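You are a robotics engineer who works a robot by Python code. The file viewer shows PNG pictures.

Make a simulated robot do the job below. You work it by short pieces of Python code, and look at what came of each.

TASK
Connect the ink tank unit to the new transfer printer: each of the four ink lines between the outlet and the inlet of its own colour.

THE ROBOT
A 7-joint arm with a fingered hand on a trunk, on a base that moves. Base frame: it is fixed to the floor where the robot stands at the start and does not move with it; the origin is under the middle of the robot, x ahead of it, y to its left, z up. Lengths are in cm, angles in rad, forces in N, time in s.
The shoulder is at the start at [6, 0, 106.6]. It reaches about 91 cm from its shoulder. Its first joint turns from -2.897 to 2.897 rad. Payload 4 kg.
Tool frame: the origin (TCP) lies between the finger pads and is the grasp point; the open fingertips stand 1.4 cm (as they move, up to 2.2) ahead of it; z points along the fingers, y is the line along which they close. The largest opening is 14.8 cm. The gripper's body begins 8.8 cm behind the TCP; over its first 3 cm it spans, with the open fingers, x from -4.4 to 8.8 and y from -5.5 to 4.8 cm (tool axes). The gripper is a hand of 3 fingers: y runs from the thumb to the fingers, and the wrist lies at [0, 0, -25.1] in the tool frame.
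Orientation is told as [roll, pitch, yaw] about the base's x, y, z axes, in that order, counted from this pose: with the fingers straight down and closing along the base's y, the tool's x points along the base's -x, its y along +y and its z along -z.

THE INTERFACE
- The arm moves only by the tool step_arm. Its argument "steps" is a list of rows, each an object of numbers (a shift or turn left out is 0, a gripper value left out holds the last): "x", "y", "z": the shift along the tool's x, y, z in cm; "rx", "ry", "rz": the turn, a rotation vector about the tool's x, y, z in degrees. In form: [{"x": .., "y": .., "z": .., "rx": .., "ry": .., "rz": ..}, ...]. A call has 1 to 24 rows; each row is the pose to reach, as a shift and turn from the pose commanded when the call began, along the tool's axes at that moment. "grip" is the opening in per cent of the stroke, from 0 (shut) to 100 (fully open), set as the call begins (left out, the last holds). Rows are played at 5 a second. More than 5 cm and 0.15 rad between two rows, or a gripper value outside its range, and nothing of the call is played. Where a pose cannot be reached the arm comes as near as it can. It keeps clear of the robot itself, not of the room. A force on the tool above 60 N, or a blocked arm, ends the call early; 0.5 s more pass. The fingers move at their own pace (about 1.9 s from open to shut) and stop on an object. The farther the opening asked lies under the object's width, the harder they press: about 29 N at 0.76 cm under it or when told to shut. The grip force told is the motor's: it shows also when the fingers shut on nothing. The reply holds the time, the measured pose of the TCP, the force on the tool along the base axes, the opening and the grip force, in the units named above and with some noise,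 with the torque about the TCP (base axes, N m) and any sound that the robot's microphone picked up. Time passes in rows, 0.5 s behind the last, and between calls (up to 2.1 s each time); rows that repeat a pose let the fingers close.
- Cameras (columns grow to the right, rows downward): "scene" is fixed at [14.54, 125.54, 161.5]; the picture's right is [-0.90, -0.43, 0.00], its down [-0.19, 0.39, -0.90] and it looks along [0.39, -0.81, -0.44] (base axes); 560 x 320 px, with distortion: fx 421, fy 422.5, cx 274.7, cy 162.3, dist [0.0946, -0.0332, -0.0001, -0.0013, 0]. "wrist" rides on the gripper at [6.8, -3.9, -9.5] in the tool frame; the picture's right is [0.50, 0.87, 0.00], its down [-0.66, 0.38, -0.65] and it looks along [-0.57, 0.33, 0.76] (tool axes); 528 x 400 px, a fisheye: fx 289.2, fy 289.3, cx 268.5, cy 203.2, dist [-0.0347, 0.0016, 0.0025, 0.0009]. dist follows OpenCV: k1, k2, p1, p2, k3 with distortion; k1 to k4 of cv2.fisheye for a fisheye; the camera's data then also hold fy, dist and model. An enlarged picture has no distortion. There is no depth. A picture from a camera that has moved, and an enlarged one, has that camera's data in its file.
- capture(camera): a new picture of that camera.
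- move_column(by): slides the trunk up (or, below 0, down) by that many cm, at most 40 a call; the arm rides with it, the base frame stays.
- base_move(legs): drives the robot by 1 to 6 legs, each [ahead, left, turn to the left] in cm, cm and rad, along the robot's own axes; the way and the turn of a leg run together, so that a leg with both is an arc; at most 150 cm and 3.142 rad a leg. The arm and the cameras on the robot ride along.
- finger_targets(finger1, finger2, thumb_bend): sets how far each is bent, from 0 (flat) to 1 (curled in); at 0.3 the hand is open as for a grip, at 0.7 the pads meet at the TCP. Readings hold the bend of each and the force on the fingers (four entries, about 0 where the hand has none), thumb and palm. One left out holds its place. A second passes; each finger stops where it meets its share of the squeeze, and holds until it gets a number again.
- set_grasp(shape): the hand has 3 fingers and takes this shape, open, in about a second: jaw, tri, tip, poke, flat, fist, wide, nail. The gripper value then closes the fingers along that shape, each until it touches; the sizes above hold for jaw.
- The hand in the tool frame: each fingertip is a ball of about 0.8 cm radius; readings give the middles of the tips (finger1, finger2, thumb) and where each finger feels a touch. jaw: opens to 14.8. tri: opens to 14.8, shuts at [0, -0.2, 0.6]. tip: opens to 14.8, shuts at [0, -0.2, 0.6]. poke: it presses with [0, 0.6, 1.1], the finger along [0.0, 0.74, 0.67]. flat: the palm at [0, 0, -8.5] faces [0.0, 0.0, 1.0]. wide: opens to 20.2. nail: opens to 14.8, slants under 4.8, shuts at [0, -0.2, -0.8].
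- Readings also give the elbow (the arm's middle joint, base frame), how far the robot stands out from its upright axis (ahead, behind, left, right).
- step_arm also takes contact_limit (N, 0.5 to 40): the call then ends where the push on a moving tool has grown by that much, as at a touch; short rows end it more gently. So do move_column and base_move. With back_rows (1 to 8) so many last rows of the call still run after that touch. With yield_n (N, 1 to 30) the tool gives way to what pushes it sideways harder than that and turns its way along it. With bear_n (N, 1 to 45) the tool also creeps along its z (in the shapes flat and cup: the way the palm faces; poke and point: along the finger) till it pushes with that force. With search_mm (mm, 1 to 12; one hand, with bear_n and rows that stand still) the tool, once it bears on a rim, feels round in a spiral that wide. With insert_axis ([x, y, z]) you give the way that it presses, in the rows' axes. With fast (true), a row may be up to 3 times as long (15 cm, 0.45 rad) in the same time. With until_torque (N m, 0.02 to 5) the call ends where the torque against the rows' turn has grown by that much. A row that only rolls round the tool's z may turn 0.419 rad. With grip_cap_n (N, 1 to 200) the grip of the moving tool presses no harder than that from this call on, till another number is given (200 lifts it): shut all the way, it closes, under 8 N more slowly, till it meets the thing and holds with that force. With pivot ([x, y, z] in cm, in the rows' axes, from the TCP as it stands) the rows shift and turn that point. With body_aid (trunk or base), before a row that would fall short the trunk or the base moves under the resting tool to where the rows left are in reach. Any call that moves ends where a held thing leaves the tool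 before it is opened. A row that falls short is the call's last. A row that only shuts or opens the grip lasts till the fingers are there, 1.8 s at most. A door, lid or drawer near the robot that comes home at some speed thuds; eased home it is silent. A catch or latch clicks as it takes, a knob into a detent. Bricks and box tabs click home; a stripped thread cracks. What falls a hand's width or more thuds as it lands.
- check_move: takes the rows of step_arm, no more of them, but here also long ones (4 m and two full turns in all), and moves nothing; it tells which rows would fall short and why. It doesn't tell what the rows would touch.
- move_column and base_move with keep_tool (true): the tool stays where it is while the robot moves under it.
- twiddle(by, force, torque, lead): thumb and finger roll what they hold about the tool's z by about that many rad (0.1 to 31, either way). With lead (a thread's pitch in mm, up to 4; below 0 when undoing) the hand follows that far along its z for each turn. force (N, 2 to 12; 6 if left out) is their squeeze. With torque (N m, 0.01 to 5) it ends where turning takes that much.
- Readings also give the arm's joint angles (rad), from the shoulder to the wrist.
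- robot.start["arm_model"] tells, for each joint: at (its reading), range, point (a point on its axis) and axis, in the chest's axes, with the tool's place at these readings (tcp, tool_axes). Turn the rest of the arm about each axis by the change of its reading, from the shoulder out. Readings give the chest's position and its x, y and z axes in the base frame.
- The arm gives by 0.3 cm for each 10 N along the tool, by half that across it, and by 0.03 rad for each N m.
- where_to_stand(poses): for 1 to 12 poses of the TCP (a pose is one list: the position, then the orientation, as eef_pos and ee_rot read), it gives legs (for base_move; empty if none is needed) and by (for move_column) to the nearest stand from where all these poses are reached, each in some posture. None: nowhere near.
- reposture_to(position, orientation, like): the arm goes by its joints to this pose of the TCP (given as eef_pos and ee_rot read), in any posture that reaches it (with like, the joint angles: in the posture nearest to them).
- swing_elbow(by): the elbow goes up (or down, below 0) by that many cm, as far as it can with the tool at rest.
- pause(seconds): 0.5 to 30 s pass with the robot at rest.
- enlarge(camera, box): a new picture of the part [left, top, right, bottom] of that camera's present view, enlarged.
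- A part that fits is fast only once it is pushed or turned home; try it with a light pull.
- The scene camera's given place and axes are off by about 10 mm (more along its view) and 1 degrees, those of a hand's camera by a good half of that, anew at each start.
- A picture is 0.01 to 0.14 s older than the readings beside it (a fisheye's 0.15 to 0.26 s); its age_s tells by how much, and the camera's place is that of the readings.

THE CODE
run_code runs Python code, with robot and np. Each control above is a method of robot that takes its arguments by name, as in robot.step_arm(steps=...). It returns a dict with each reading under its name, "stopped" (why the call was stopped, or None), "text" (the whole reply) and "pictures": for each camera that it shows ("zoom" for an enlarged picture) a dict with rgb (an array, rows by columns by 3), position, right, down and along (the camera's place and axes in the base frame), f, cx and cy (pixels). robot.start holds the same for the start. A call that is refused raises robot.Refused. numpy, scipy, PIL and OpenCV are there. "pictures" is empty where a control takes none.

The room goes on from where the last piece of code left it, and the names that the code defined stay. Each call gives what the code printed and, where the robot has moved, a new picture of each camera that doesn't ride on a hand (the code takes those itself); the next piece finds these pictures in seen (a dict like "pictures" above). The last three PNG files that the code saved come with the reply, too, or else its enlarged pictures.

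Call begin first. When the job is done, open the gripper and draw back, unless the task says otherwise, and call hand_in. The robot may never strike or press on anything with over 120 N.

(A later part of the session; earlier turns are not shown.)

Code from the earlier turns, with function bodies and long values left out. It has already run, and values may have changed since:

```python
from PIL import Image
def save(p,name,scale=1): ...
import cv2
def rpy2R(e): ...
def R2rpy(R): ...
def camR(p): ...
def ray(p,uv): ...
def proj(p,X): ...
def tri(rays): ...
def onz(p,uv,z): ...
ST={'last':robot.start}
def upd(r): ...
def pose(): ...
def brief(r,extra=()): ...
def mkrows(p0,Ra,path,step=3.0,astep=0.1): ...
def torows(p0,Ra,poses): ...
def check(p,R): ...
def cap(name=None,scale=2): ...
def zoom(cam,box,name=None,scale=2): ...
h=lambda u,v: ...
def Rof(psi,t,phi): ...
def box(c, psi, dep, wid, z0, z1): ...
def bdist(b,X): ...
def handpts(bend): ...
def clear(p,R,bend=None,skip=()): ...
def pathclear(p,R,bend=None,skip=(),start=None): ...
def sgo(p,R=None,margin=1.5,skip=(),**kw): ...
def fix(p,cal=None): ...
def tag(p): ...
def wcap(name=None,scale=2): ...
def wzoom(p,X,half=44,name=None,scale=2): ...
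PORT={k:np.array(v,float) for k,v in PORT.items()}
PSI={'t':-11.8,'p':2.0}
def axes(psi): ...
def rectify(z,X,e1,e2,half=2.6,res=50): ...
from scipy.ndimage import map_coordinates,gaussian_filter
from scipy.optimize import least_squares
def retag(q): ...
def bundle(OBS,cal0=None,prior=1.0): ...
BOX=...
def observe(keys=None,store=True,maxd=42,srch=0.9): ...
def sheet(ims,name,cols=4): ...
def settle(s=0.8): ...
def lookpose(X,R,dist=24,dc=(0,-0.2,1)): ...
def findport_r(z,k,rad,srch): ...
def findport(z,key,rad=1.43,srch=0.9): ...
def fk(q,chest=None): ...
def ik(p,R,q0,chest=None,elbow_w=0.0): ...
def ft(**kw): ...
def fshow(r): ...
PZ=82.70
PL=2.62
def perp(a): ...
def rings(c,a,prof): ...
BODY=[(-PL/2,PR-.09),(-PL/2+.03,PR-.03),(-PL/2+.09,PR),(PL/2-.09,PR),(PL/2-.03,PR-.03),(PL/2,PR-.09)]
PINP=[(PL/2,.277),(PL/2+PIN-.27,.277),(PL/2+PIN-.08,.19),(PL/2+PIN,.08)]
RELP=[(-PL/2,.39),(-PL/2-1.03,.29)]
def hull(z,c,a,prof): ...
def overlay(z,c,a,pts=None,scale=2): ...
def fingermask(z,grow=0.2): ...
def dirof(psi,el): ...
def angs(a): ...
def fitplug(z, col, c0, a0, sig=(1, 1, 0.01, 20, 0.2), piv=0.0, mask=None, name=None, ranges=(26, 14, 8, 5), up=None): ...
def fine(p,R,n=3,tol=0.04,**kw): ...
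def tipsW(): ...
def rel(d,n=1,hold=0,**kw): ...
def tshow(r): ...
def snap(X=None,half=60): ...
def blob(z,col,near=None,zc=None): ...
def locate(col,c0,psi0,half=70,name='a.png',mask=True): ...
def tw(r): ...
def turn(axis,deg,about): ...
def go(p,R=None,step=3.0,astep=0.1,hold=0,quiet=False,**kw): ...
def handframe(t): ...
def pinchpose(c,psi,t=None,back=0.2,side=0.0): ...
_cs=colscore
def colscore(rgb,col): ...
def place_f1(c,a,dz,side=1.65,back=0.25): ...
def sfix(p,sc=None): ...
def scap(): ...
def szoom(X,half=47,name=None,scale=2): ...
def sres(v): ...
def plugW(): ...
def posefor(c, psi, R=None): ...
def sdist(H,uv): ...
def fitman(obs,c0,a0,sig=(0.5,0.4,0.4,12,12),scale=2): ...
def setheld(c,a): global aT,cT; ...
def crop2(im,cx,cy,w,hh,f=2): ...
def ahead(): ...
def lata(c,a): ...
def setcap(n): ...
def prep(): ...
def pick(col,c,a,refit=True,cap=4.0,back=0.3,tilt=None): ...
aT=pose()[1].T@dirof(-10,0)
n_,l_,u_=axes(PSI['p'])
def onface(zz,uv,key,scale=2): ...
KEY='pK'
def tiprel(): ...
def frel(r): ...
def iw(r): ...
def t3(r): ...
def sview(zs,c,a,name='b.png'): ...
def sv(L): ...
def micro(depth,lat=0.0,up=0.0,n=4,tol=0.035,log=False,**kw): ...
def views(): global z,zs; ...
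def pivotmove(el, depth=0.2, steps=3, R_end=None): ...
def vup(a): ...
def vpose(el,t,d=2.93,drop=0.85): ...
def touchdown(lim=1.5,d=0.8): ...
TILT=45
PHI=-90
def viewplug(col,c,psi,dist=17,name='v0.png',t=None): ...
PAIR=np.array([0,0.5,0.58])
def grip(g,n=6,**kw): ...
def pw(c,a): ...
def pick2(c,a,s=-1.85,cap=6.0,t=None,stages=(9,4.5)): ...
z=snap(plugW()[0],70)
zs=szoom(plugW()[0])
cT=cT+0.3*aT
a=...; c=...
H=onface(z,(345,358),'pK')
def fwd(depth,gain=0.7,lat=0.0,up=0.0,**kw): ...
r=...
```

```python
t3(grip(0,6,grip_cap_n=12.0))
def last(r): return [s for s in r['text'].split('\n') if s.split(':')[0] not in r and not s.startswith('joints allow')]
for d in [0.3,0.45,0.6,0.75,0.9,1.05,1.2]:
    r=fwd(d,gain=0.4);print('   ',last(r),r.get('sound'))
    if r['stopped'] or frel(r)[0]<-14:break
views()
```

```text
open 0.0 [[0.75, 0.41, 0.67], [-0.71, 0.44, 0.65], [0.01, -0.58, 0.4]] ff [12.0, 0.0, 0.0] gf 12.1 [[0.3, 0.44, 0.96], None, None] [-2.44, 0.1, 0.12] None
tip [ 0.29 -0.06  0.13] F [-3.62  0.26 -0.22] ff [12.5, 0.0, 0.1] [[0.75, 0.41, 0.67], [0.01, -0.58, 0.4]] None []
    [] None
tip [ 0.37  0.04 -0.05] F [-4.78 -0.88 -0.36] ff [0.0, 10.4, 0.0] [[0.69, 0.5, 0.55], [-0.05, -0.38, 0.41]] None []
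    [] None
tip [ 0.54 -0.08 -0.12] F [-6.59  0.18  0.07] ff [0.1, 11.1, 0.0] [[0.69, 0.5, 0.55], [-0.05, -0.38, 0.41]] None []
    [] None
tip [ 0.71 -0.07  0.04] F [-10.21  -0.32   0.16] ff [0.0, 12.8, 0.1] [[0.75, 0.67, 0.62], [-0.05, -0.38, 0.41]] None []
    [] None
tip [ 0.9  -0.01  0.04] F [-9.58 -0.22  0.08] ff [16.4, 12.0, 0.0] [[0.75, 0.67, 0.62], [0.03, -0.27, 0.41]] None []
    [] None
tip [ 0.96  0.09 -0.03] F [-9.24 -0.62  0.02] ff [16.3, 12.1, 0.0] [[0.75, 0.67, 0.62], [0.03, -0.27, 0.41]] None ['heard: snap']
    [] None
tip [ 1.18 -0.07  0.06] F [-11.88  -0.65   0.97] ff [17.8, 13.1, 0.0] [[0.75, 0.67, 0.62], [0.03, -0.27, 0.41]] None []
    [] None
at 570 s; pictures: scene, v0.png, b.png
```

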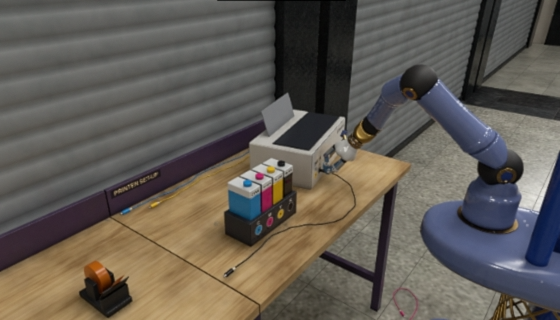

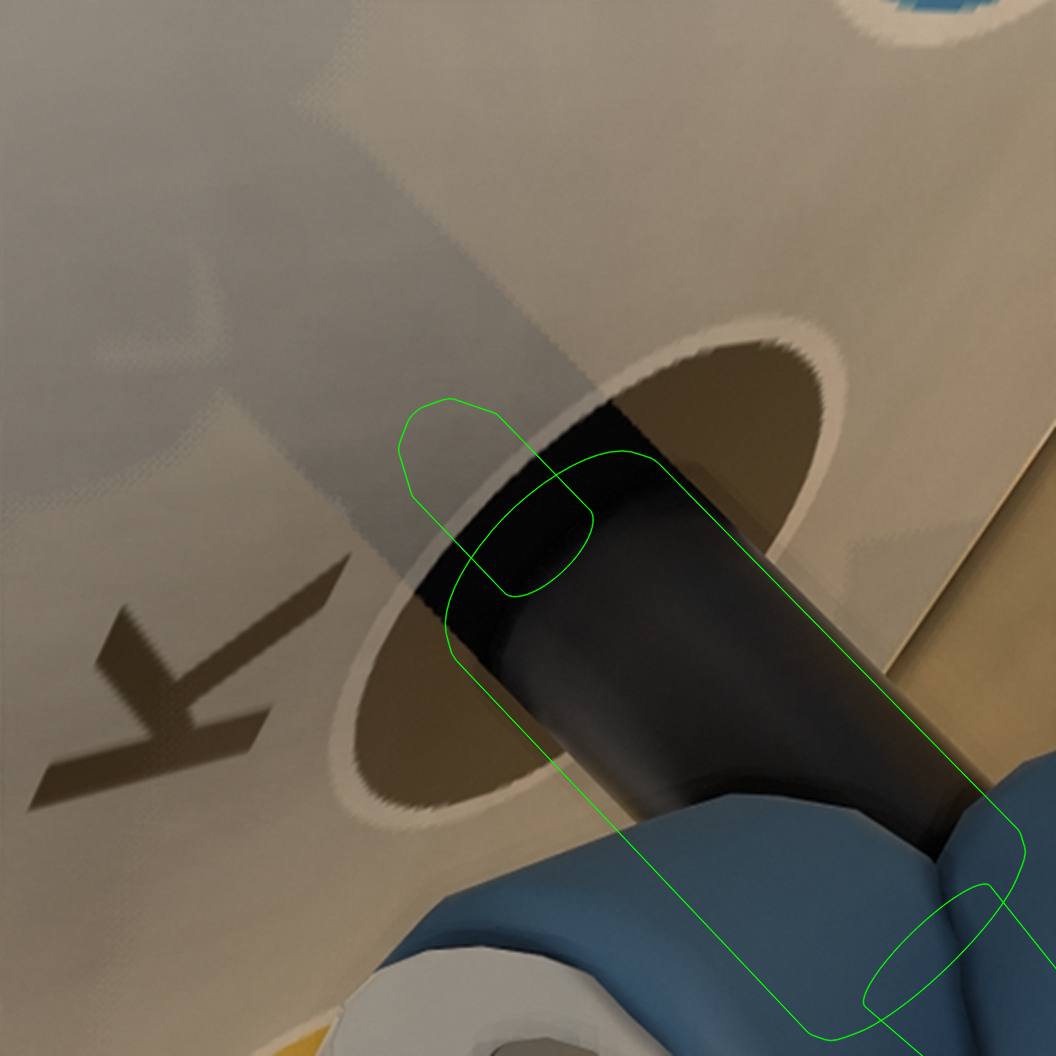

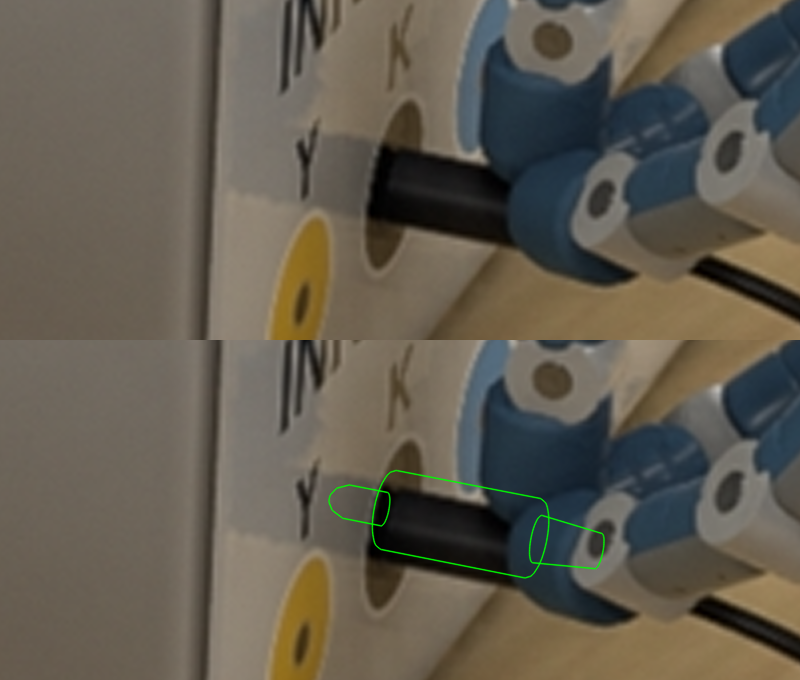

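```python
def pulltest():
    nn=axes(PSI[KEY[0]])[0]
    for i in range(8):
        f=frel(ST['last'])[0]
        if f>1.5:break
        r=rel(-nn*(0.15 if f<-3 else 0.08),n=2,hold=3);iw(r)
        if tiprel()[0]<0.45:break
def release():
    nn=axes(PSI[KEY[0]])[0]
    grip(13,8,grip_cap_n=200);r=rel(-nn*0.5+[0,0,2.0],n=5);r=rel(-nn*3+[0,0,3],n=4,hold=1);return r
pulltest();t3(release());zs=szoom(H,name='b.png');z=snap(H-n_*1.5,60);save(z,'v0.png',1)
```

```text
tip [ 1.16 -0.07  0.07] F [-8.83  0.62  0.11] ff [16.0, 12.2, 0.0] [[0.75, 0.67, 0.62], [0.03, -0.27, 0.41]] None []
tip [ 1.14 -0.06  0.07] F [-5.7  -0.14 -0.13] ff [0.0, 10.7, 0.0] [[0.73, 0.46, 0.56], [0.03, -0.27, 0.41]] None []
tip [1.11 0.03 0.05] F [-3.93  0.04 -0.28] ff [0.0, 10.4, 0.0] [[0.73, 0.46, 0.56], [0.03, -0.27, 0.41]] None []
tip [0.95 0.08 0.13] F [-0.02  0.54 -1.48] ff [0.0, 5.3, 0.0] [[0.73, 0.46, 0.56], [-0.05, -0.5, 0.47]] None []
tip [ 0.91 -0.11  0.11] F [ 1.35  0.33 -0.48] ff [0.0, 4.0, 0.0] [[0.67, 0.4, 0.66], [-0.05, -0.5, 0.47]] None []
tip [0.88 0.07 0.06] F [ 0.73  0.15 -0.72] ff [0.1, 9.9, 0.1] [[0.67, 0.4, 0.66], [-0.11, -0.42, 0.46]] None []
tip [0.83 0.04 0.03] F [1.67 0.44 0.23] ff [0.0, 0.0, 0.1] [[0.67, 0.4, 0.66], [0.0, -0.57, 0.49]] None []
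open 1.87 [[1.51, 0.92, 0.64], [-1.51, 0.9, 0.68], [-0.04, -1.68, 0.61]] ff [0.1, 0.0, 0.0] gf 0.0 None None None
at 584 s; pictures: scene, b.png, v0.png
```

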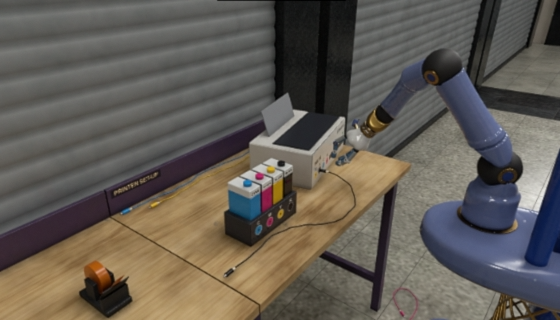

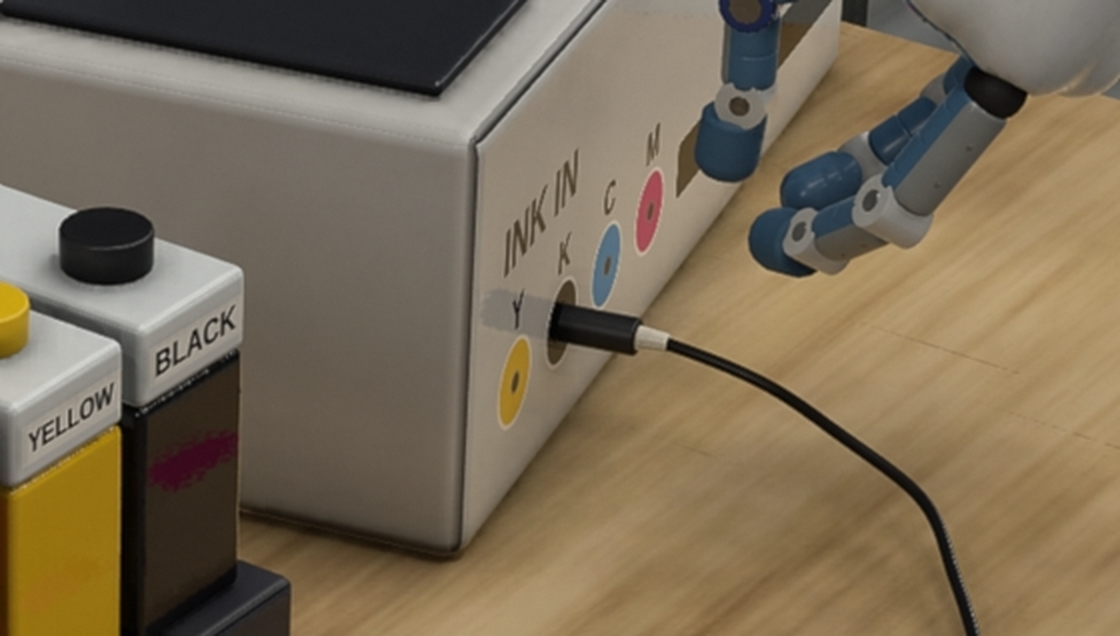

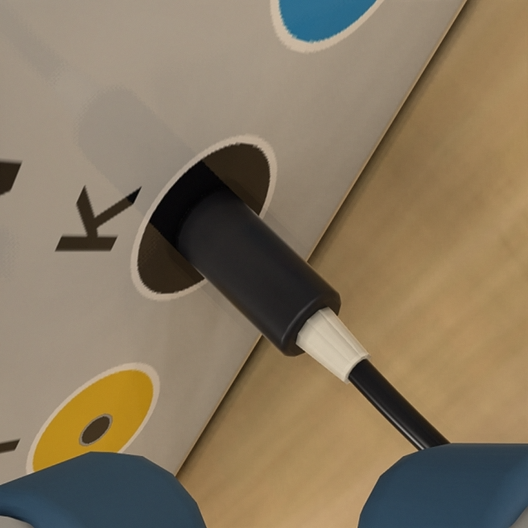

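```python
def basemove(legs,**kw):
    r=upd(robot.base_move(legs=[[float(x) for x in l] for l in legs],**kw));print('base',r['robot x, y, heading'],r['chest position'],r['stopped'],r['eef_pos']);return r
grip(20);sgo([52,-5,97],Rof(0,45,-90),quiet=True)
basemove([[-3,0,0],[3,22,0]])
zs=szoom([66,50,PZ],name='b.png')
R_=Rof(-11,45,-90);sgo(lookpose(PORT['tY'],R_,22,dc=(0,-0.35,1)),R_);settle();observe(store=False);print(ST['last']['joint angles'])
wcap('w.png');
```

```text
base [0.41, 21.99, 0.001] [0.01, 21.73, 106.58] None [51.94, 16.82, 96.85]
t 589.9 pos [55.84, 22.88, 95.4] rot [-0.786, -0.006, 1.38] F [-0.5, -0.3, 0.5] open 2.9 gf 0.0 stop None
[('tK', 1.0, np.float64(1.42), [-0.02, -0.08, -0.01]), ('tY', 1.0, np.float64(1.41), [-0.01, -0.05, -0.01]), ('tM', 0.71, np.float64(1.41), [-0.02, -0.09, 0.02]), ('tC', 0.64, np.float64(1.4), [-0.04, -0.18, 0.03])]
[-1.056, 0.454, -1.052, 2.309, 2.527, 0.204, 1.051]
at 591 s; pictures: scene, b.png, w.png
```

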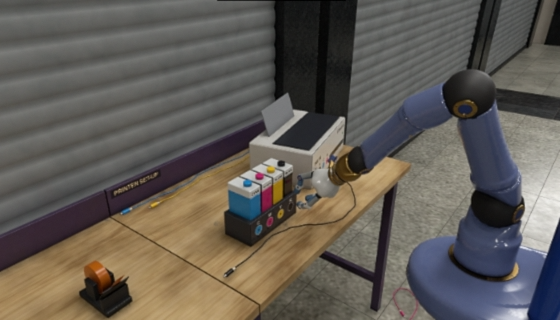

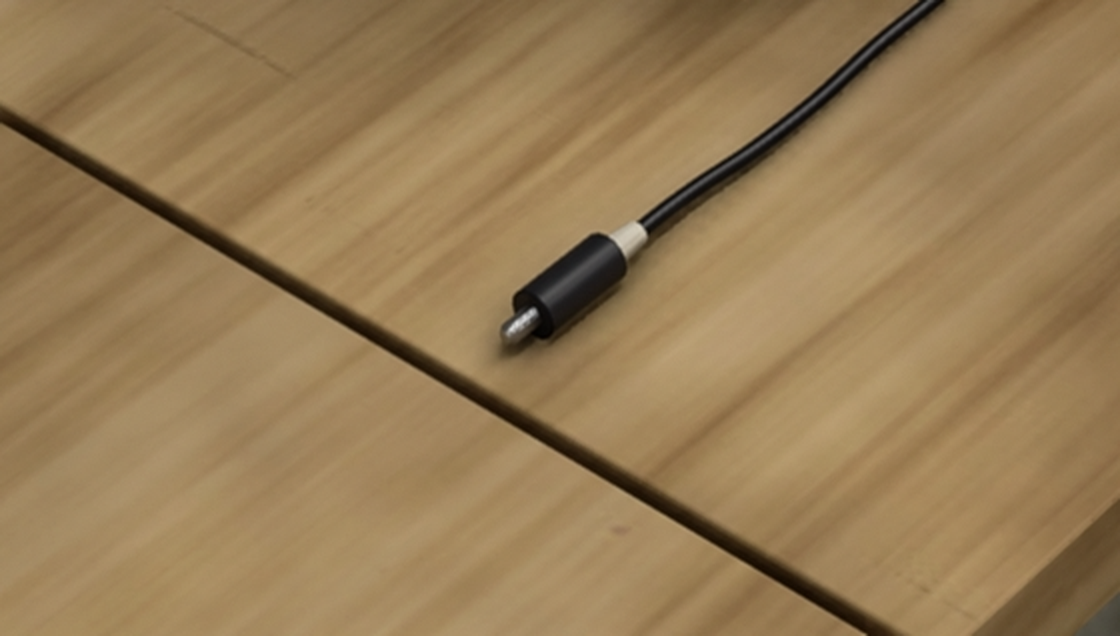

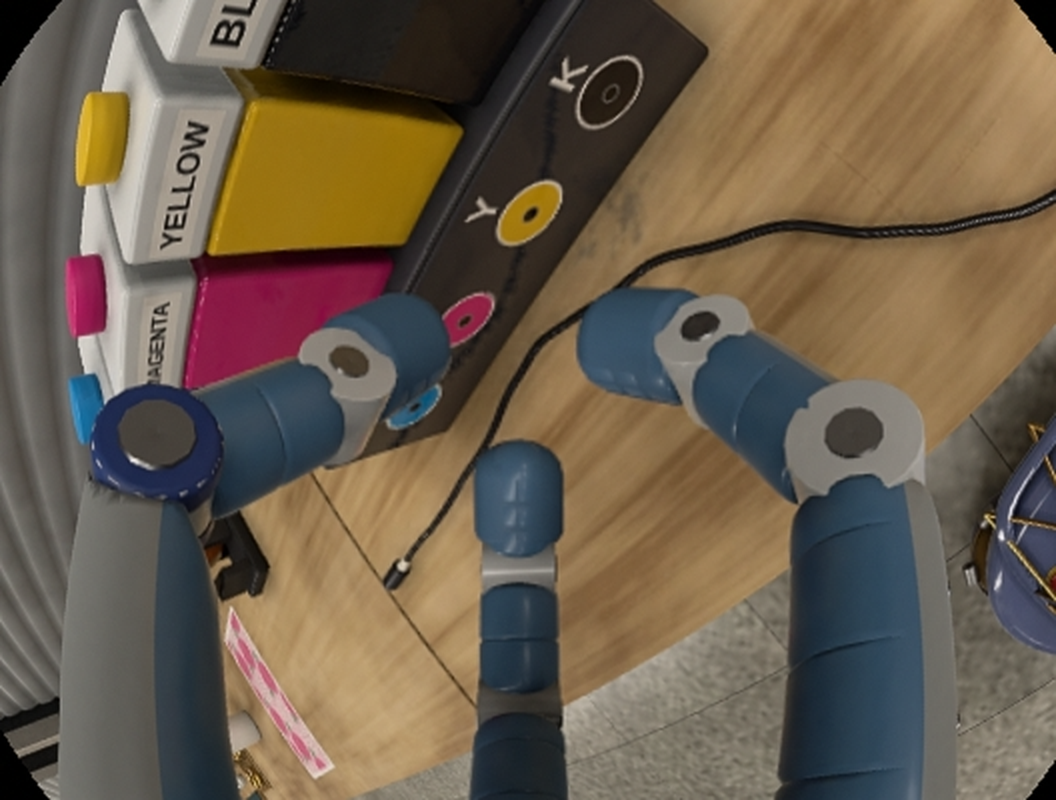

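```python
def colscore(rgb,col):
    f=np.asarray(rgb).astype(float)
    if col=='W': 
        med=np.percentile(f[...,0],60);return np.clip(np.minimum(np.minimum((f[...,2]/(f[...,0]+5)-0.68)/0.06,(1.08-f[...,2]/(f[...,0]+5))/0.06),(f[...,1]-0.5*med)/(0.15*med)),-1,1)
    if col!='K': return _cs(rgb,col)
    L=f.mean(2);med=np.percentile(f[...,0],70)*0.8;br=(f[...,2]-f[...,0])/(f.sum(2)+30)
    dark=np.minimum((0.5*med-L)/(0.12*med),(br+0.13)/0.03)
    neutral=(br+0.075)/0.05-np.maximum(0,L-110)/15
    return np.clip(np.minimum(np.maximum(dark,neutral),(0.1-br)/0.04),-1,1)
def edgesamples(z,sc,c,a,prof,ex,rg):
    Hh,Ww=sc.shape;H_,idx=hull(z,c,a,prof);S=[];cen=H_.mean(0);nxt=0;acc=0
    for i in range(len(H_)):
        j=(i+1)%len(H_);L=np.linalg.norm(H_[j]-H_[i])
        while nxt<acc+L:
            t=(nxt-acc)/L;nxt+=4;pt=H_[i]*(1-t)+H_[j]*t;n=np.array([H_[j][1]-H_[i][1],H_[i][0]-H_[j][0]])/L
            if n@(pt-cen)<0:n=-n
            if not(3<pt[0]<Ww-4 and 3<pt[1]<Hh-4) or ex[int(pt[1]),int(pt[0])]:continue
            s=np.arange(-rg-3,rg+3.01,.5);pr=map_coordinates(sc,[pt[1]+n[1]*s,pt[0]+n[0]*s],order=1,mode='nearest');k=np.cumsum(pr).argmax()
            if k<5 or k>len(s)-6 or pr[k-5]-pr[k+5]<0.6:continue
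            S.append((idx[i],idx[j],t,n,pt+n*(s[k]+.25)))
        acc+=L
    if not S:return None
    return [np.array([s[k] for s in S]) for k in range(5)]
CORD=[(-PL/2-1.03,.24),(-PL/2-2.5,.3)]
def fitplug(z,col,c0,a0,sig=(1,1,0.01,20,0.2),piv=0.0,mask=None,name=None,ranges=(26,14,8,5),relief=True):
    sb=gaussian_filter(colscore(z['rgb'],col),1.0);sw=gaussian_filter(colscore(z['rgb'],'W'),1.0);u,v=perp(a0)
    def par(x):
        a=a0+u*np.tan(np.radians(x[3]))+v*np.tan(np.radians(x[4]));a=a/np.linalg.norm(a)
        return c0+a0*(piv+x[0])+u*x[1]+v*x[2]-a*piv,a
    def msk(c,a,profs):
        ex=np.zeros(sb.shape,np.uint8)
        for prof in profs: cv2.fillConvexPoly(ex,np.round(hull(z,c,a,prof)[0]).astype(np.int32),1)
        ex=cv2.dilate(ex,np.ones((9,9),np.uint8));return ex if mask is None else ex|mask
    x=np.zeros(5);sig=np.array(sig,float);E=None;e=np.array([9.]);sets=[]
    for rg in ranges:
        c,a=par(x);sets=[(BODY,edgesamples(z,sb,c,a,BODY,msk(c,a,(PINP,RELP)),rg))]
        if relief: sets.append((RELP,edgesamples(z,sw,c,a,RELP,msk(c,a,(BODY,CORD)),min(rg,14))))
        sets=[s for s in sets if s[1] is not None]
        if sum(len(s[1][0]) for s in sets)<8: print('few edge points');break
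        def er(x):
            out=[]
            for prof,(I,J,T,N,E) in sets:
                uv=proj(z,rings(*par(x),prof));out.append(((uv[I]*(1-T[:,None])+uv[J]*T[:,None]-E)*N).sum(1))
            return np.concatenate(out)
        def rs(x):
            e=er(x);e=np.sign(e)*np.sqrt(2*(np.sqrt(1+e*e)-1));return np.r_[e/4,x/sig]
        x=least_squares(rs,x,x_scale=sig).x;e=er(x);E=np.vstack([s[1][4] for s in sets])
    c,a=par(x)
    if name: Image.fromarray(overlay(z,c,a,E)).resize((704,704),Image.LANCZOS).save(name)
    print('fit',c,angs(a),'dx',x,'n',[len(s[1][0]) for s in sets],'med',round(float(np.median(np.abs(e))),2))
    return c,a
A_=onz(zs,h(530,315),PZ);B_=onz(zs,h(612,254),PZ);cK=(A_+B_)/2;psi=angs((A_-B_)/np.linalg.norm(A_-B_))[0];print(cK,psi)
R_=Rof(psi,45,-90);P_=cK-1.85*dirof(psi,0)+[0,0,.2]-R_@PAIR;print(clear(P_,R_,skip=('table',)),check(P_,R_)[:120])
sgo([54,36,97],Rof(30,45,-90),quiet=True)
cK,aK=viewplug('K',cK,psi);print(ST['last']['joint angles'],ST['last']['elbow'])
```

```text
[66.39 48.84 82.7 ] 77.37733711282424
(-0.48, 'bottles', 3) every row is in reach
fingertips at the last pose, as now bent (base frame): [[67.8, 46.2, 82.4], [64.0, 47.1, 82.4], [6
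Traceback (most recent call last):
  File "code74", line 56, in <module>
    cK,aK=viewplug('K',cK,psi);print(ST['last']['joint angles'],ST['last']['elbow'])
          ~~~~~~~~^^^^^^^^^^^^
  File "code65", line 6, in viewplug
    R=Rof(psi,t or TILT,PHI);P=lookpose(c,R,dist,dc=(0,-0.27,1));r=sgo(P,R,quiet=True);settle(0.6)
                                                                   ~~~^^^^^^^^^^^^^^^^
  File "code11", line 35, in sgo
    if c[0]<margin: raise RuntimeError('clearance %s'%(c,))
                    ^^^^^^^^^^^^^^^^^^^^^^^^^^^^^^^^^^^^^^^
RuntimeError: clearance (-1.32, 'bottles', 4)
at 593 s; pictures: scene
```

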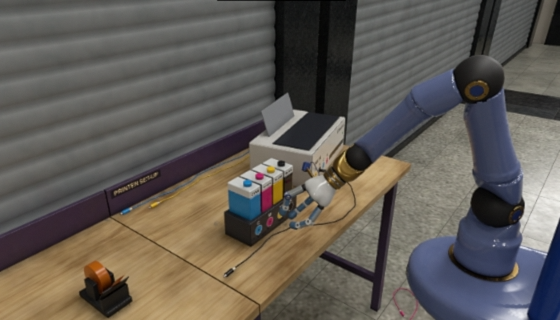

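```python
for ps,t in [(77,40),(72,40),(70,42),(68,45)]:
    R_=Rof(ps,t,-90);P_=cK-1.85*dirof(psi,0)+[0,0,.2]-R_@PAIR;print(ps,t,clear(P_,R_,skip=('table',)),clear(P_+[0,0,3],R_,skip=('table',)))
R_=Rof(70,42,-90);P_=cK-1.85*dirof(psi,0)+[0,0,.2]-R_@PAIR
sgo([58,44,93],R_,quiet=True);r=sgo(P_+[0,0,4],R_,quiet=True);r=settle();print(r['joint angles'],r['elbow'])
grip(30);cK,aK=locate('K',cK,psi,half=62,name='v0.png',mask=True)
```

```text
77 40 (-0.37, 'bottles', 3) (0.73, 'bottles', 1)
72 40 (1.03, 'bottles', 3) (1.6, 'bottles', 1)
70 42 (0.99, 'tank', 0) (1.91, 'bottles', 1)
68 45 (0.91, 'tank', 0) (1.96, 'bottles', 0)
[-0.548, 0.984, -0.607, 1.408, 1.508, 1.037, 1.192] [32.39, 35.31, 122.62]
fit [66.32 48.79 82.7 ] [77.66  0.  ] dx [-0.13  0.14 -0.    2.31  0.  ] n [52, 15] med 0.82
at 599 s; pictures: scene, v0.png
```

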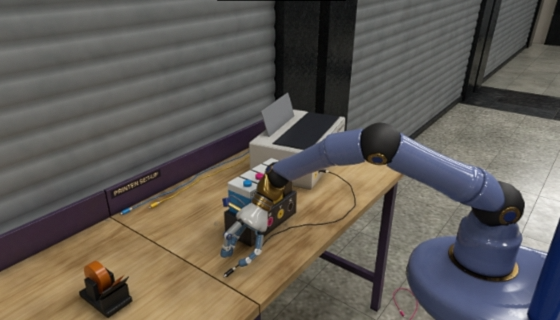

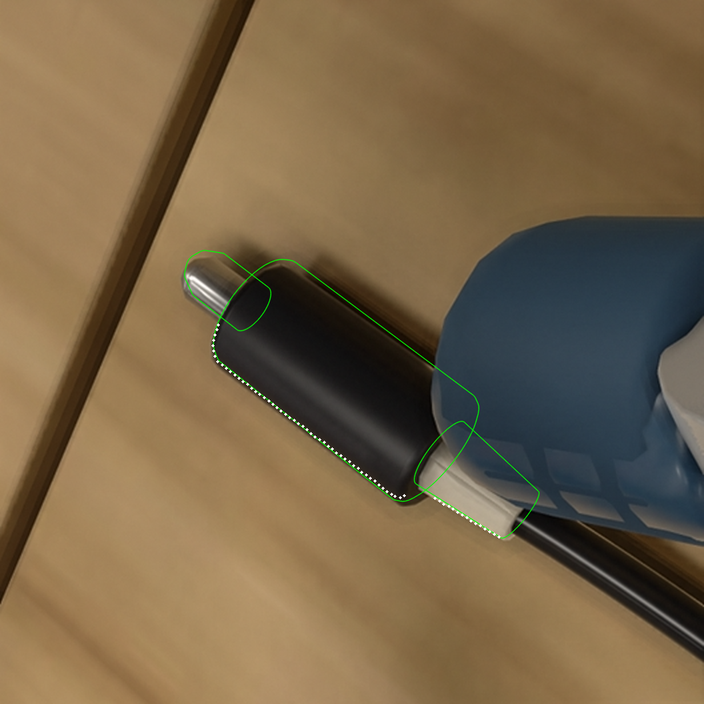

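```python
def seat(c,lim=2.2):
    for i in range(3):
        up=tipsW()[:2,2].mean()-c[2]
        r=rel([0,0,-(max(up-0.1,0)+0.25)],n=int(np.clip((up+0.15)/0.05,4,24)),contact_limit=lim);r=settle(0.5)
        up=tipsW()[:2,2].mean()-c[2]
        if r['mean force'][2]>0.9 or up<0.12:break
    return r
def pick2(c,a,s=-1.8,cap=6.0,t=None,stages=(9,4.5),dpsi=0.0,margin=0.0,lift=1.5):
    psi=angs(a)[0]+dpsi;R=Rof(psi,t or TILT,PHI);P=c+s*a+[0,0,0.2]-R@PAIR
    setcap(200);grip(16)
    sgo(P+[0,0,3],R,margin=margin,quiet=True,skip=SKIP);go(P+[0,0,1.2],R,step=0.5,quiet=True,hold=2,contact_limit=6.0);fine(P+[0,0,0.8],R,tol=0.08,contact_limit=6.0);pw(c,a)
    ims=[snap(c,70)['rgb']]
    for g in stages:
        seat(c);pw(c,a);grip(g)
    seat(c,2.5);pw(c,a);ims.append(snap(c,70)['rgb'])
    grip(0,10,grip_cap_n=cap);settle(0.7);pw(c,a);ims.append(snap(c,70)['rgb'])
    setheld(c+0.2*a,a)
    z0=pose()[0][2]
    for i in range(3):
        d=z0+lift-pose()[0][2]
        if d>0.3: r=rel([0,0,d],n=max(2,int(d/0.25)),hold=2)
    t3(r);zz=snap(plugW()[0],70);ims.append(overlay(zz,*plugW(),scale=1))
    Image.fromarray(np.vstack([np.hstack(ims[:2]),np.hstack(ims[2:])])).resize((792,792),Image.LANCZOS).save('a.png')
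SKIP=()
cK=cK+0.05*np.cross([0,0,1.],aK)
pick2(cK,aK,t=42,dpsi=-8,lift=2.5);zs=szoom(plugW()[0]);sview(zs,*plugW())
```

```text
open 2.4 lat [-1.72  1.69 -0.25] along [-2.47 -1.98  0.01] up [0.7  0.59 2.63] ff [0.0, 0.0, 0.0] F [-0.06, -0.13, -0.4]
   open 2.36 lat [-1.42  1.86 -0.04] along [-2.29 -1.71  0.2 ] up [0.27 0.21 2.18] ff [1.7, 1.2, 0.1] F [-0.02, -0.17, 2.29]
   open 1.18 lat [-1.27  1.27 -0.11] along [-2.04 -1.69 -0.26] up [0.32 0.27 1.66] ff [0.8, 0.7, 0.0] F [-0.34, 0.06, 1.84]
   open 0.72 lat [-0.83  1.07 -0.13] along [-1.84 -1.61 -0.56] up [0.13 0.2  1.32] ff [1.0, 1.5, 0.1] F [-0.1, 0.3, 1.95]
   open 0.32 lat [-0.66  0.86 -0.01] along [-1.84 -1.67 -0.98] up [0.49 0.43 1.13] ff [3.6, 4.0, 4.9] F [-0.04, -0.07, 2.34]
in hand [-0.15 -0.81  2.12] [-0.14 -0.74  0.66]
open 0.01 [[0.69, 0.4, 0.58], [-0.56, 0.5, 0.55], [0.0, -0.51, 0.67]] ff [0.0, 0.1, 0.1] gf 6.1 None [-0.08, 0.16, -0.26] None
at 624 s; pictures: scene, a.png, b.png
```

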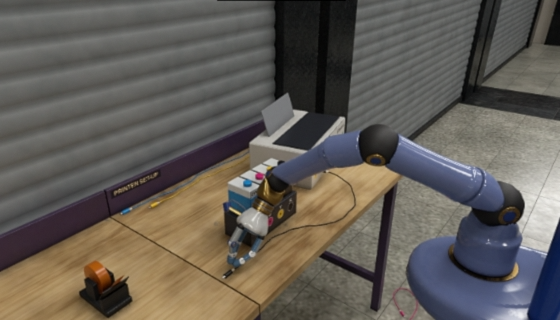

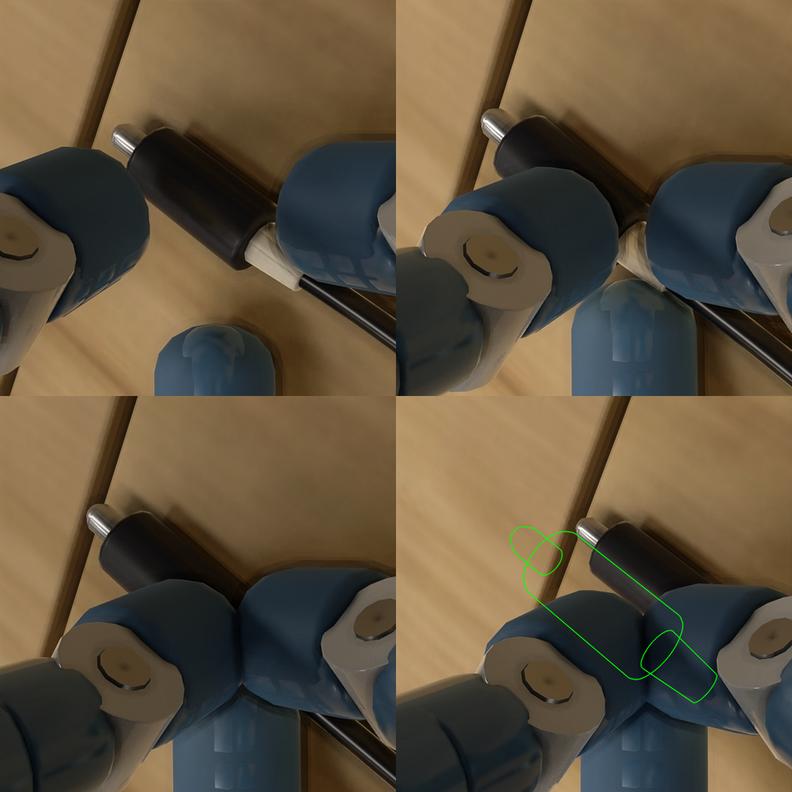

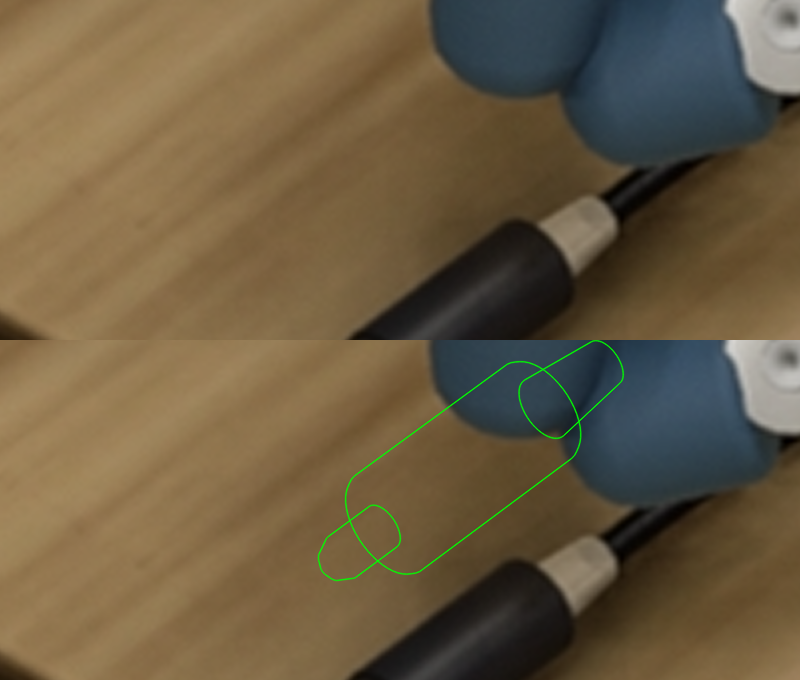

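```python
print(BOX, SKIP)
print(pose(), ST['last']['joint angles'])
r=rel([0,0,4],n=4,hold=1);setcap(200);grip(16)
p=wcap('w.png')
```

```text
{'tank': (array([69.94, 23.03, 86.28]), array([[ 0.98, -0.2 ,  0.  ],
       [ 0.2 ,  0.98,  0.  ],
       [ 0.  ,  0.  ,  1.  ]]), array([ 5.5 , 11.5 ,  4.12])), 'bottles': (array([69.93, 23.05, 92.22]), array([[ 0.98, -0.2 ,  0.  ],
       [ 0.2 ,  0.98,  0.  ],
       [ 0.  ,  0.  ,  1.  ]]), array([ 4.5 , 10.9 , 10.07])), 'printer': (array([ 77.43, -21.96,  89.72]), array([[ 1.  ,  0.03,  0.  ],
       [-0.03,  1.  ,  0.  ],
       [ 0.  ,  0.  ,  1.  ]]), array([13.  , 18.9 ,  7.57])), 'tray': (array([ 85.1 , -21.38, 102.75]), array([[ 1.  ,  0.03,  0.  ],
       [-0.03,  1.  ,  0.  ],
       [ 0.  ,  0.  ,  1.  ]]), array([ 3.5 , 11.5 ,  5.75])), 'table': (array([86.41, 48.5 , 80.15]), array([[ 0.98, -0.2 ,  0.  ],
       [ 0.2 ,  0.98,  0.  ],
       [ 0.  ,  0.  ,  1.  ]]), array([ 33., 100.,   2.])), 'board': (array([129.77,  39.26,  87.83]), array([[ 0.98, -0.2 ,  0.  ],
       [ 0.2 ,  0.98,  0.  ],
       [ 0.  ,  0.  ,  1.  ]]), array([ 15.  , 100.  ,   5.67])), 'wall': (array([132.77,  38.66, 166.07]), array([[ 0.98, -0.2 ,  0.  ],
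       [ 0.2 ,  0.98,  0.  ],
       [ 0.  ,  0.  ,  1.  ]]), array([ 15.  , 100.  ,  83.92]))} ()
(array([65.97, 46.99, 86.18]), array([[ 0.94, -0.26,  0.23],
       [-0.35, -0.7 ,  0.62],
       [-0.  , -0.66, -0.75]])) [-0.532, 0.998, -0.576, 1.408, 1.501, 1.011, 1.185]
at 628 s; pictures: scene, w.png
```

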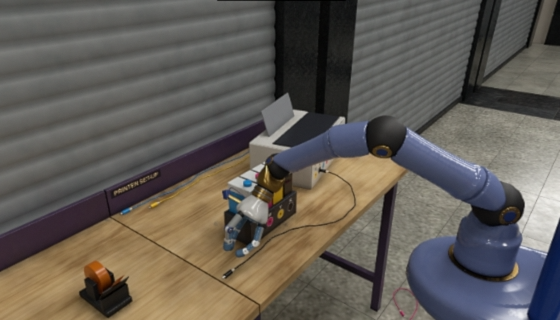

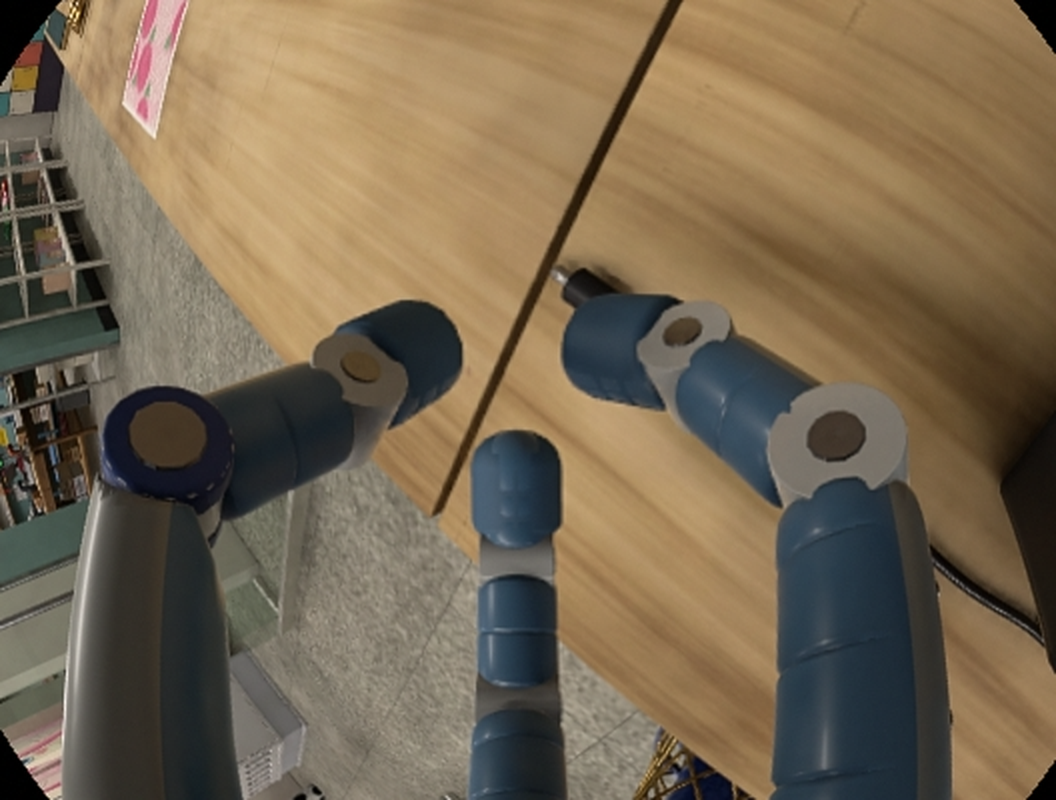

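```python
R=Rof(66,42,-90);P=lookpose(cK,R,17,dc=(0,-0.27,1));print(clear(P,R))
r=sgo(P,R,quiet=True,margin=0.5);settle(0.6)
cK,aK=locate('K',cK,77,half=62,name='v0.png',mask=False)
for psi in (78,72,68,64):
    for t in (42,45,48):
        R=Rof(psi,t,-90);P=cK-1.9*aK-R@PAIR;print(psi,t,clear(P,R,skip=('table',)))
```

```text
(1.94, 'bottles', 4)
fit [66.24 49.49 82.7 ] [80.74  0.  ] dx [-0.07 -0.12 -0.   -1.58  0.  ] n [33, 19] med 1.49
78 42 (-0.51, 'bottles', 3)
78 45 (-0.5, 'bottles', 3)
78 48 (-0.5, 'bottles', 3)
72 42 (1.24, 'tank', 0)
72 45 (0.89, 'tank', 0)
72 48 (0.6, 'tank', 0)
68 42 (1.65, 'tank', 0)
68 45 (1.35, 'tank', 0)
68 48 (1.1, 'tank', 0)
64 42 (2.08, 'tank', 0)
64 45 (1.83, 'tank', 0)
64 48 (1.63, 'tank', 0)
at 630 s; pictures: scene, v0.png
```

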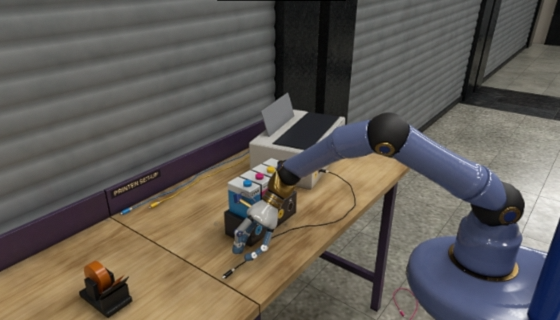

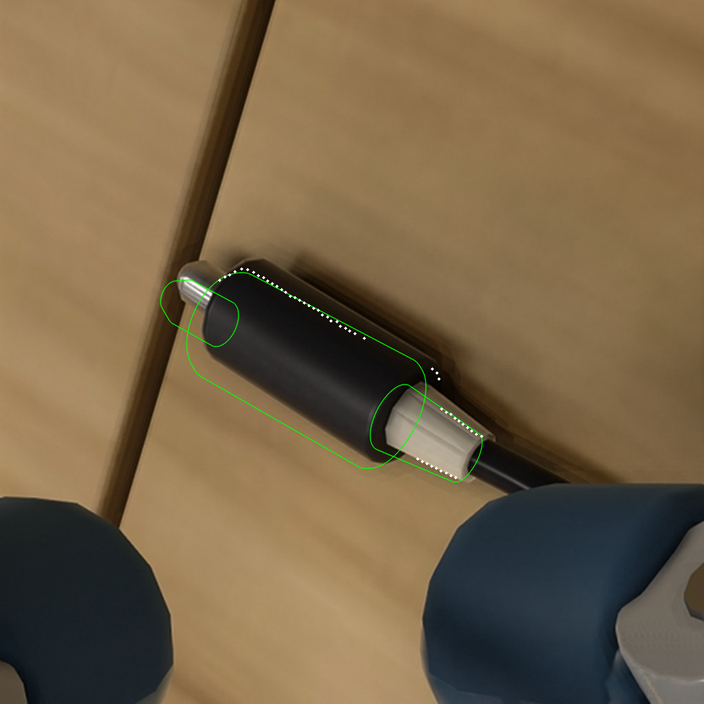

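```python
settle(1.0)
cK,aK=locate('K',cK,77,half=62,name='v0.png',mask=False)
print(ST['last']['eef_pos'])
```

```text
fit [66.24 49.56 82.7 ] [80.79 -0.  ] dx [-0.04 -0.12 -0.   -1.01 -0.  ] n [41, 15] med 1.54
[64.34, 44.97, 87.99]
at 631 s; pictures: scene, v0.png
```

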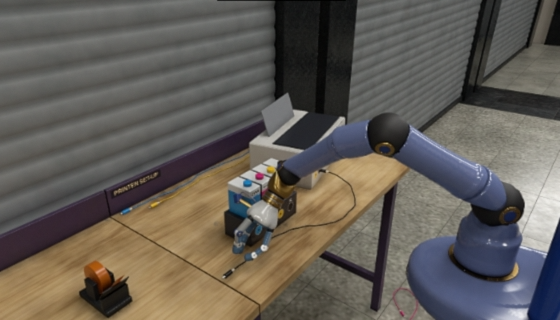

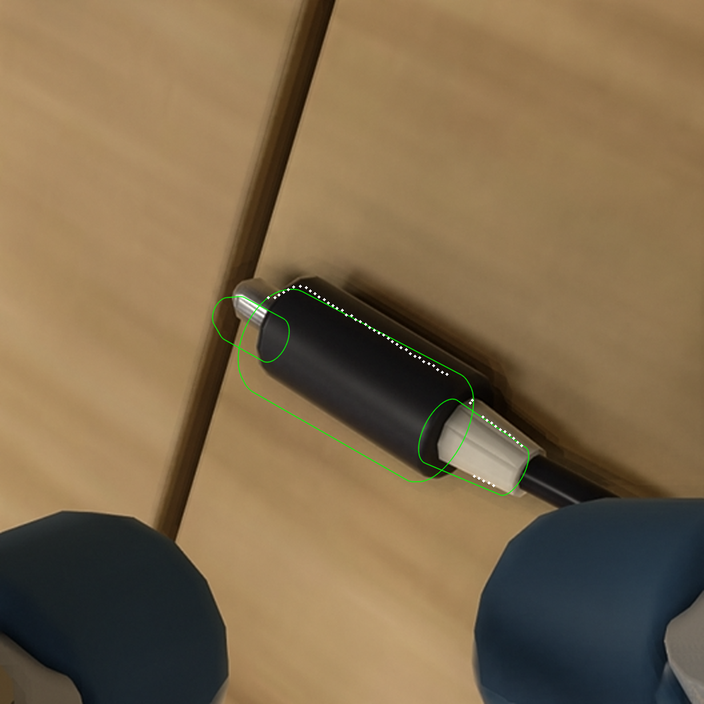

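```python
ims=[]
for i in range(3):
    r=settle(0.5);print(r['eef_pos'],r['ee_rot'],r['joint angles'],r['chest position'],r['mean force'])
r=upd(robot.step_arm(steps=[{}]*4));print(r['eef_pos'],r['ee_rot'],r['joint angles'])
p=wcap();z=wzoom(p,cK,62,'v0.png');print({k:v for k,v in z.items() if k!='rgb'})
```

```text
[64.34, 44.97, 87.99] [-0.73, 0.0, 2.721] [-0.555, 0.901, -0.6, 1.559, 1.525, 0.986, 1.15] [-0.01, 21.71, 106.57] [-0.1, -0.14, -0.2]
[64.34, 44.97, 87.99] [-0.73, 0.0, 2.721] [-0.555, 0.901, -0.6, 1.559, 1.525, 0.986, 1.15] [-0.01, 21.71, 106.57] [-0.38, -0.33, 0.02]
[64.34, 44.97, 87.99] [-0.73, 0.0, 2.721] [-0.555, 0.901, -0.6, 1.559, 1.525, 0.986, 1.15] [-0.01, 21.71, 106.57] [0.38, -0.31, 0.14]
[64.34, 44.97, 87.99] [-0.73, 0.0, 2.721] [-0.555, 0.901, -0.6, 1.559, 1.525, 0.986, 1.15]
{'position': array([69.03, 39.51, 96.64]), 'right': array([ 0.19, -0.8 , -0.57]), 'down': array([-0.89, -0.38,  0.24]), 'along': array([-0.41,  0.46, -0.79]), 'f': 1075.7, 'cx': 312.8, 'cy': 588.9, 'age_s': 0.156, 'Pt': array([64.34, 44.97, 87.99]), 'Rt': array([[ 0.91, -0.3 ,  0.27],
       [-0.41, -0.68,  0.61],
       [ 0.  , -0.67, -0.75]]), 'raw': (array([68.99, 39.13, 97.66]), array([[ 0.2 , -0.89, -0.41],
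       [-0.79, -0.39,  0.47],
       [-0.58,  0.23, -0.78]]))}
at 633 s; pictures: scene, v0.png
```

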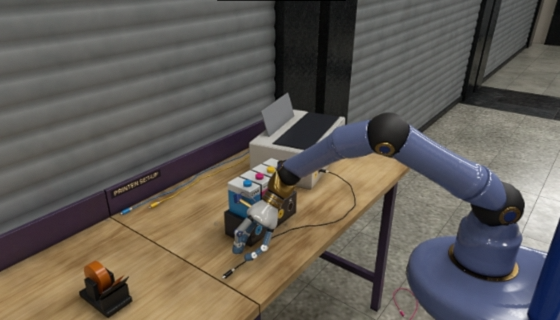

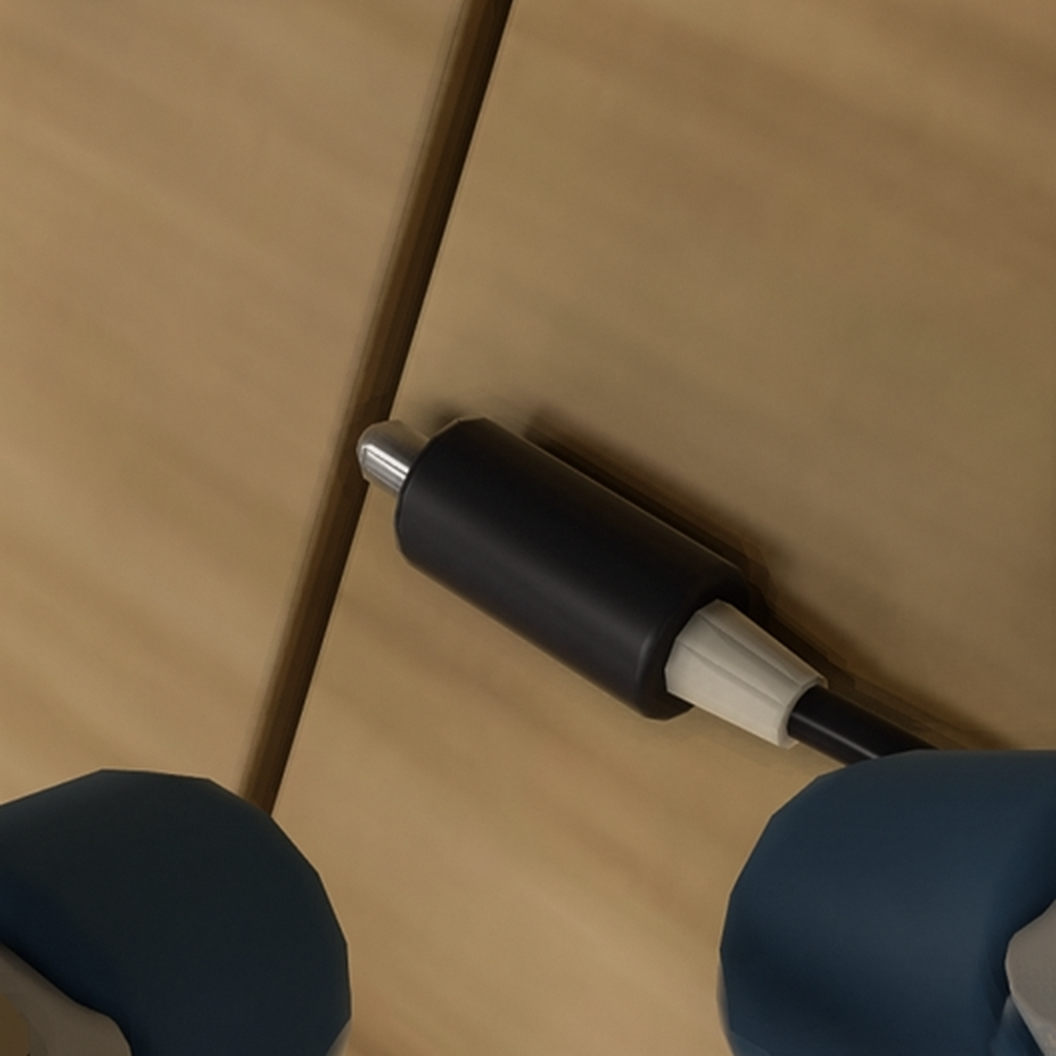

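```python
cK,aK=fitman([(z,'B',[(485,420),(600,487),(735,570),(405,560),(520,638),(650,718),(396,520),(430,440)],1),(z,'P',[(357,450),(390,422),(372,484)],1),(z,'R',[(770,635),(822,678),(785,746),(730,720)],1)],cK,aK,sig=(0.5,0.5,0.01,12,0.2))
Image.fromarray(overlay(z,cK,aK)).resize((704,704)).save('v0.png')
```

```text
fit [66.39 49.3  82.7 ] [77.81 -0.05] dx [-0.23  0.19 -0.    2.98 -0.05] rms 1.0 sd [0.01 0.01 0.01 0.25 0.2 ]
at 633 s; pictures: v0.png
```

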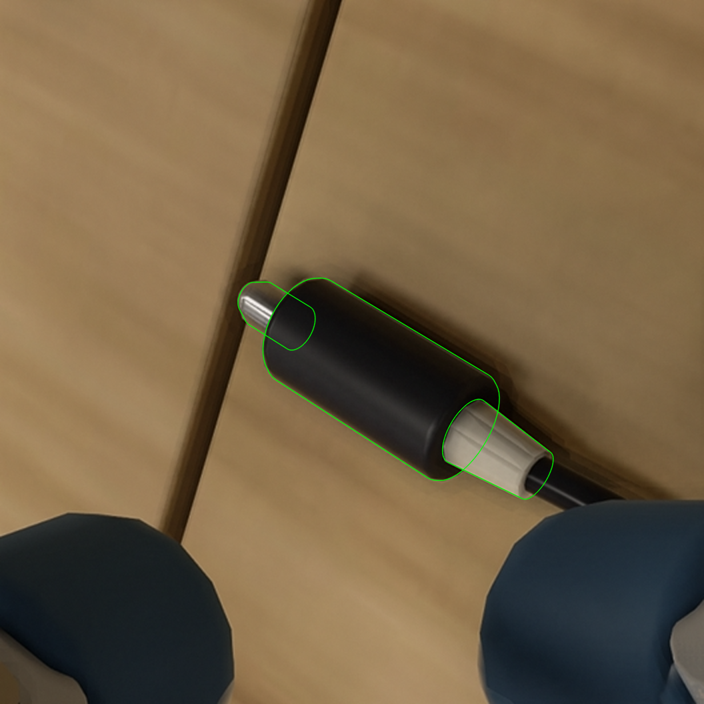

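```python
SKIP=('table',)
pick2(cK,aK,s=-1.9,cap=6.0,t=46,dpsi=-6,margin=0.2)
```

```text
open 2.41 lat [-1.62  1.69 -0.26] along [-2.32 -1.81 -0.06] up [0.6  0.52 2.7 ] ff [0.0, 0.0, 0.0] F [-0.23, 0.12, 0.34]
   open 2.53 lat [-1.69  1.66 -0.25] along [-2.28 -1.97 -0.12] up [0.2  0.17 2.26] ff [1.3, 0.8, 0.1] F [0.29, 0.54, 1.71]
   open 1.32 lat [-1.37  1.09 -0.26] along [-2.21 -1.77 -0.39] up [0.1  0.17 1.73] ff [0.1, 0.8, 0.0] F [0.05, 0.07, 1.1]
   open 0.55 lat [-1.06  0.86 -0.22] along [-1.91 -1.6  -0.67] up [0.26 0.25 1.45] ff [2.4, 1.1, 0.0] F [-0.05, -0.1, 2.83]
   open 0.01 lat [-0.66  0.64 -0.26] along [-1.58 -1.72 -0.9 ] up [0.45 0.44 1.28] ff [0.0, 3.6, 0.0] F [-0.39, -0.15, 1.67]
in hand [-0.34 -0.64  2.23] [-0.11 -0.69  0.72]
open 0.01 [[0.61, 0.32, 0.71], [-0.84, 0.35, 0.63], [-0.01, -0.69, 0.63]] ff [0.0, 4.9, 0.1] gf 6.3 [None, [-0.36, 0.5, 1.15], None] [0.39, 0.02, 0.37] None
at 657 s; pictures: scene, a.png
```

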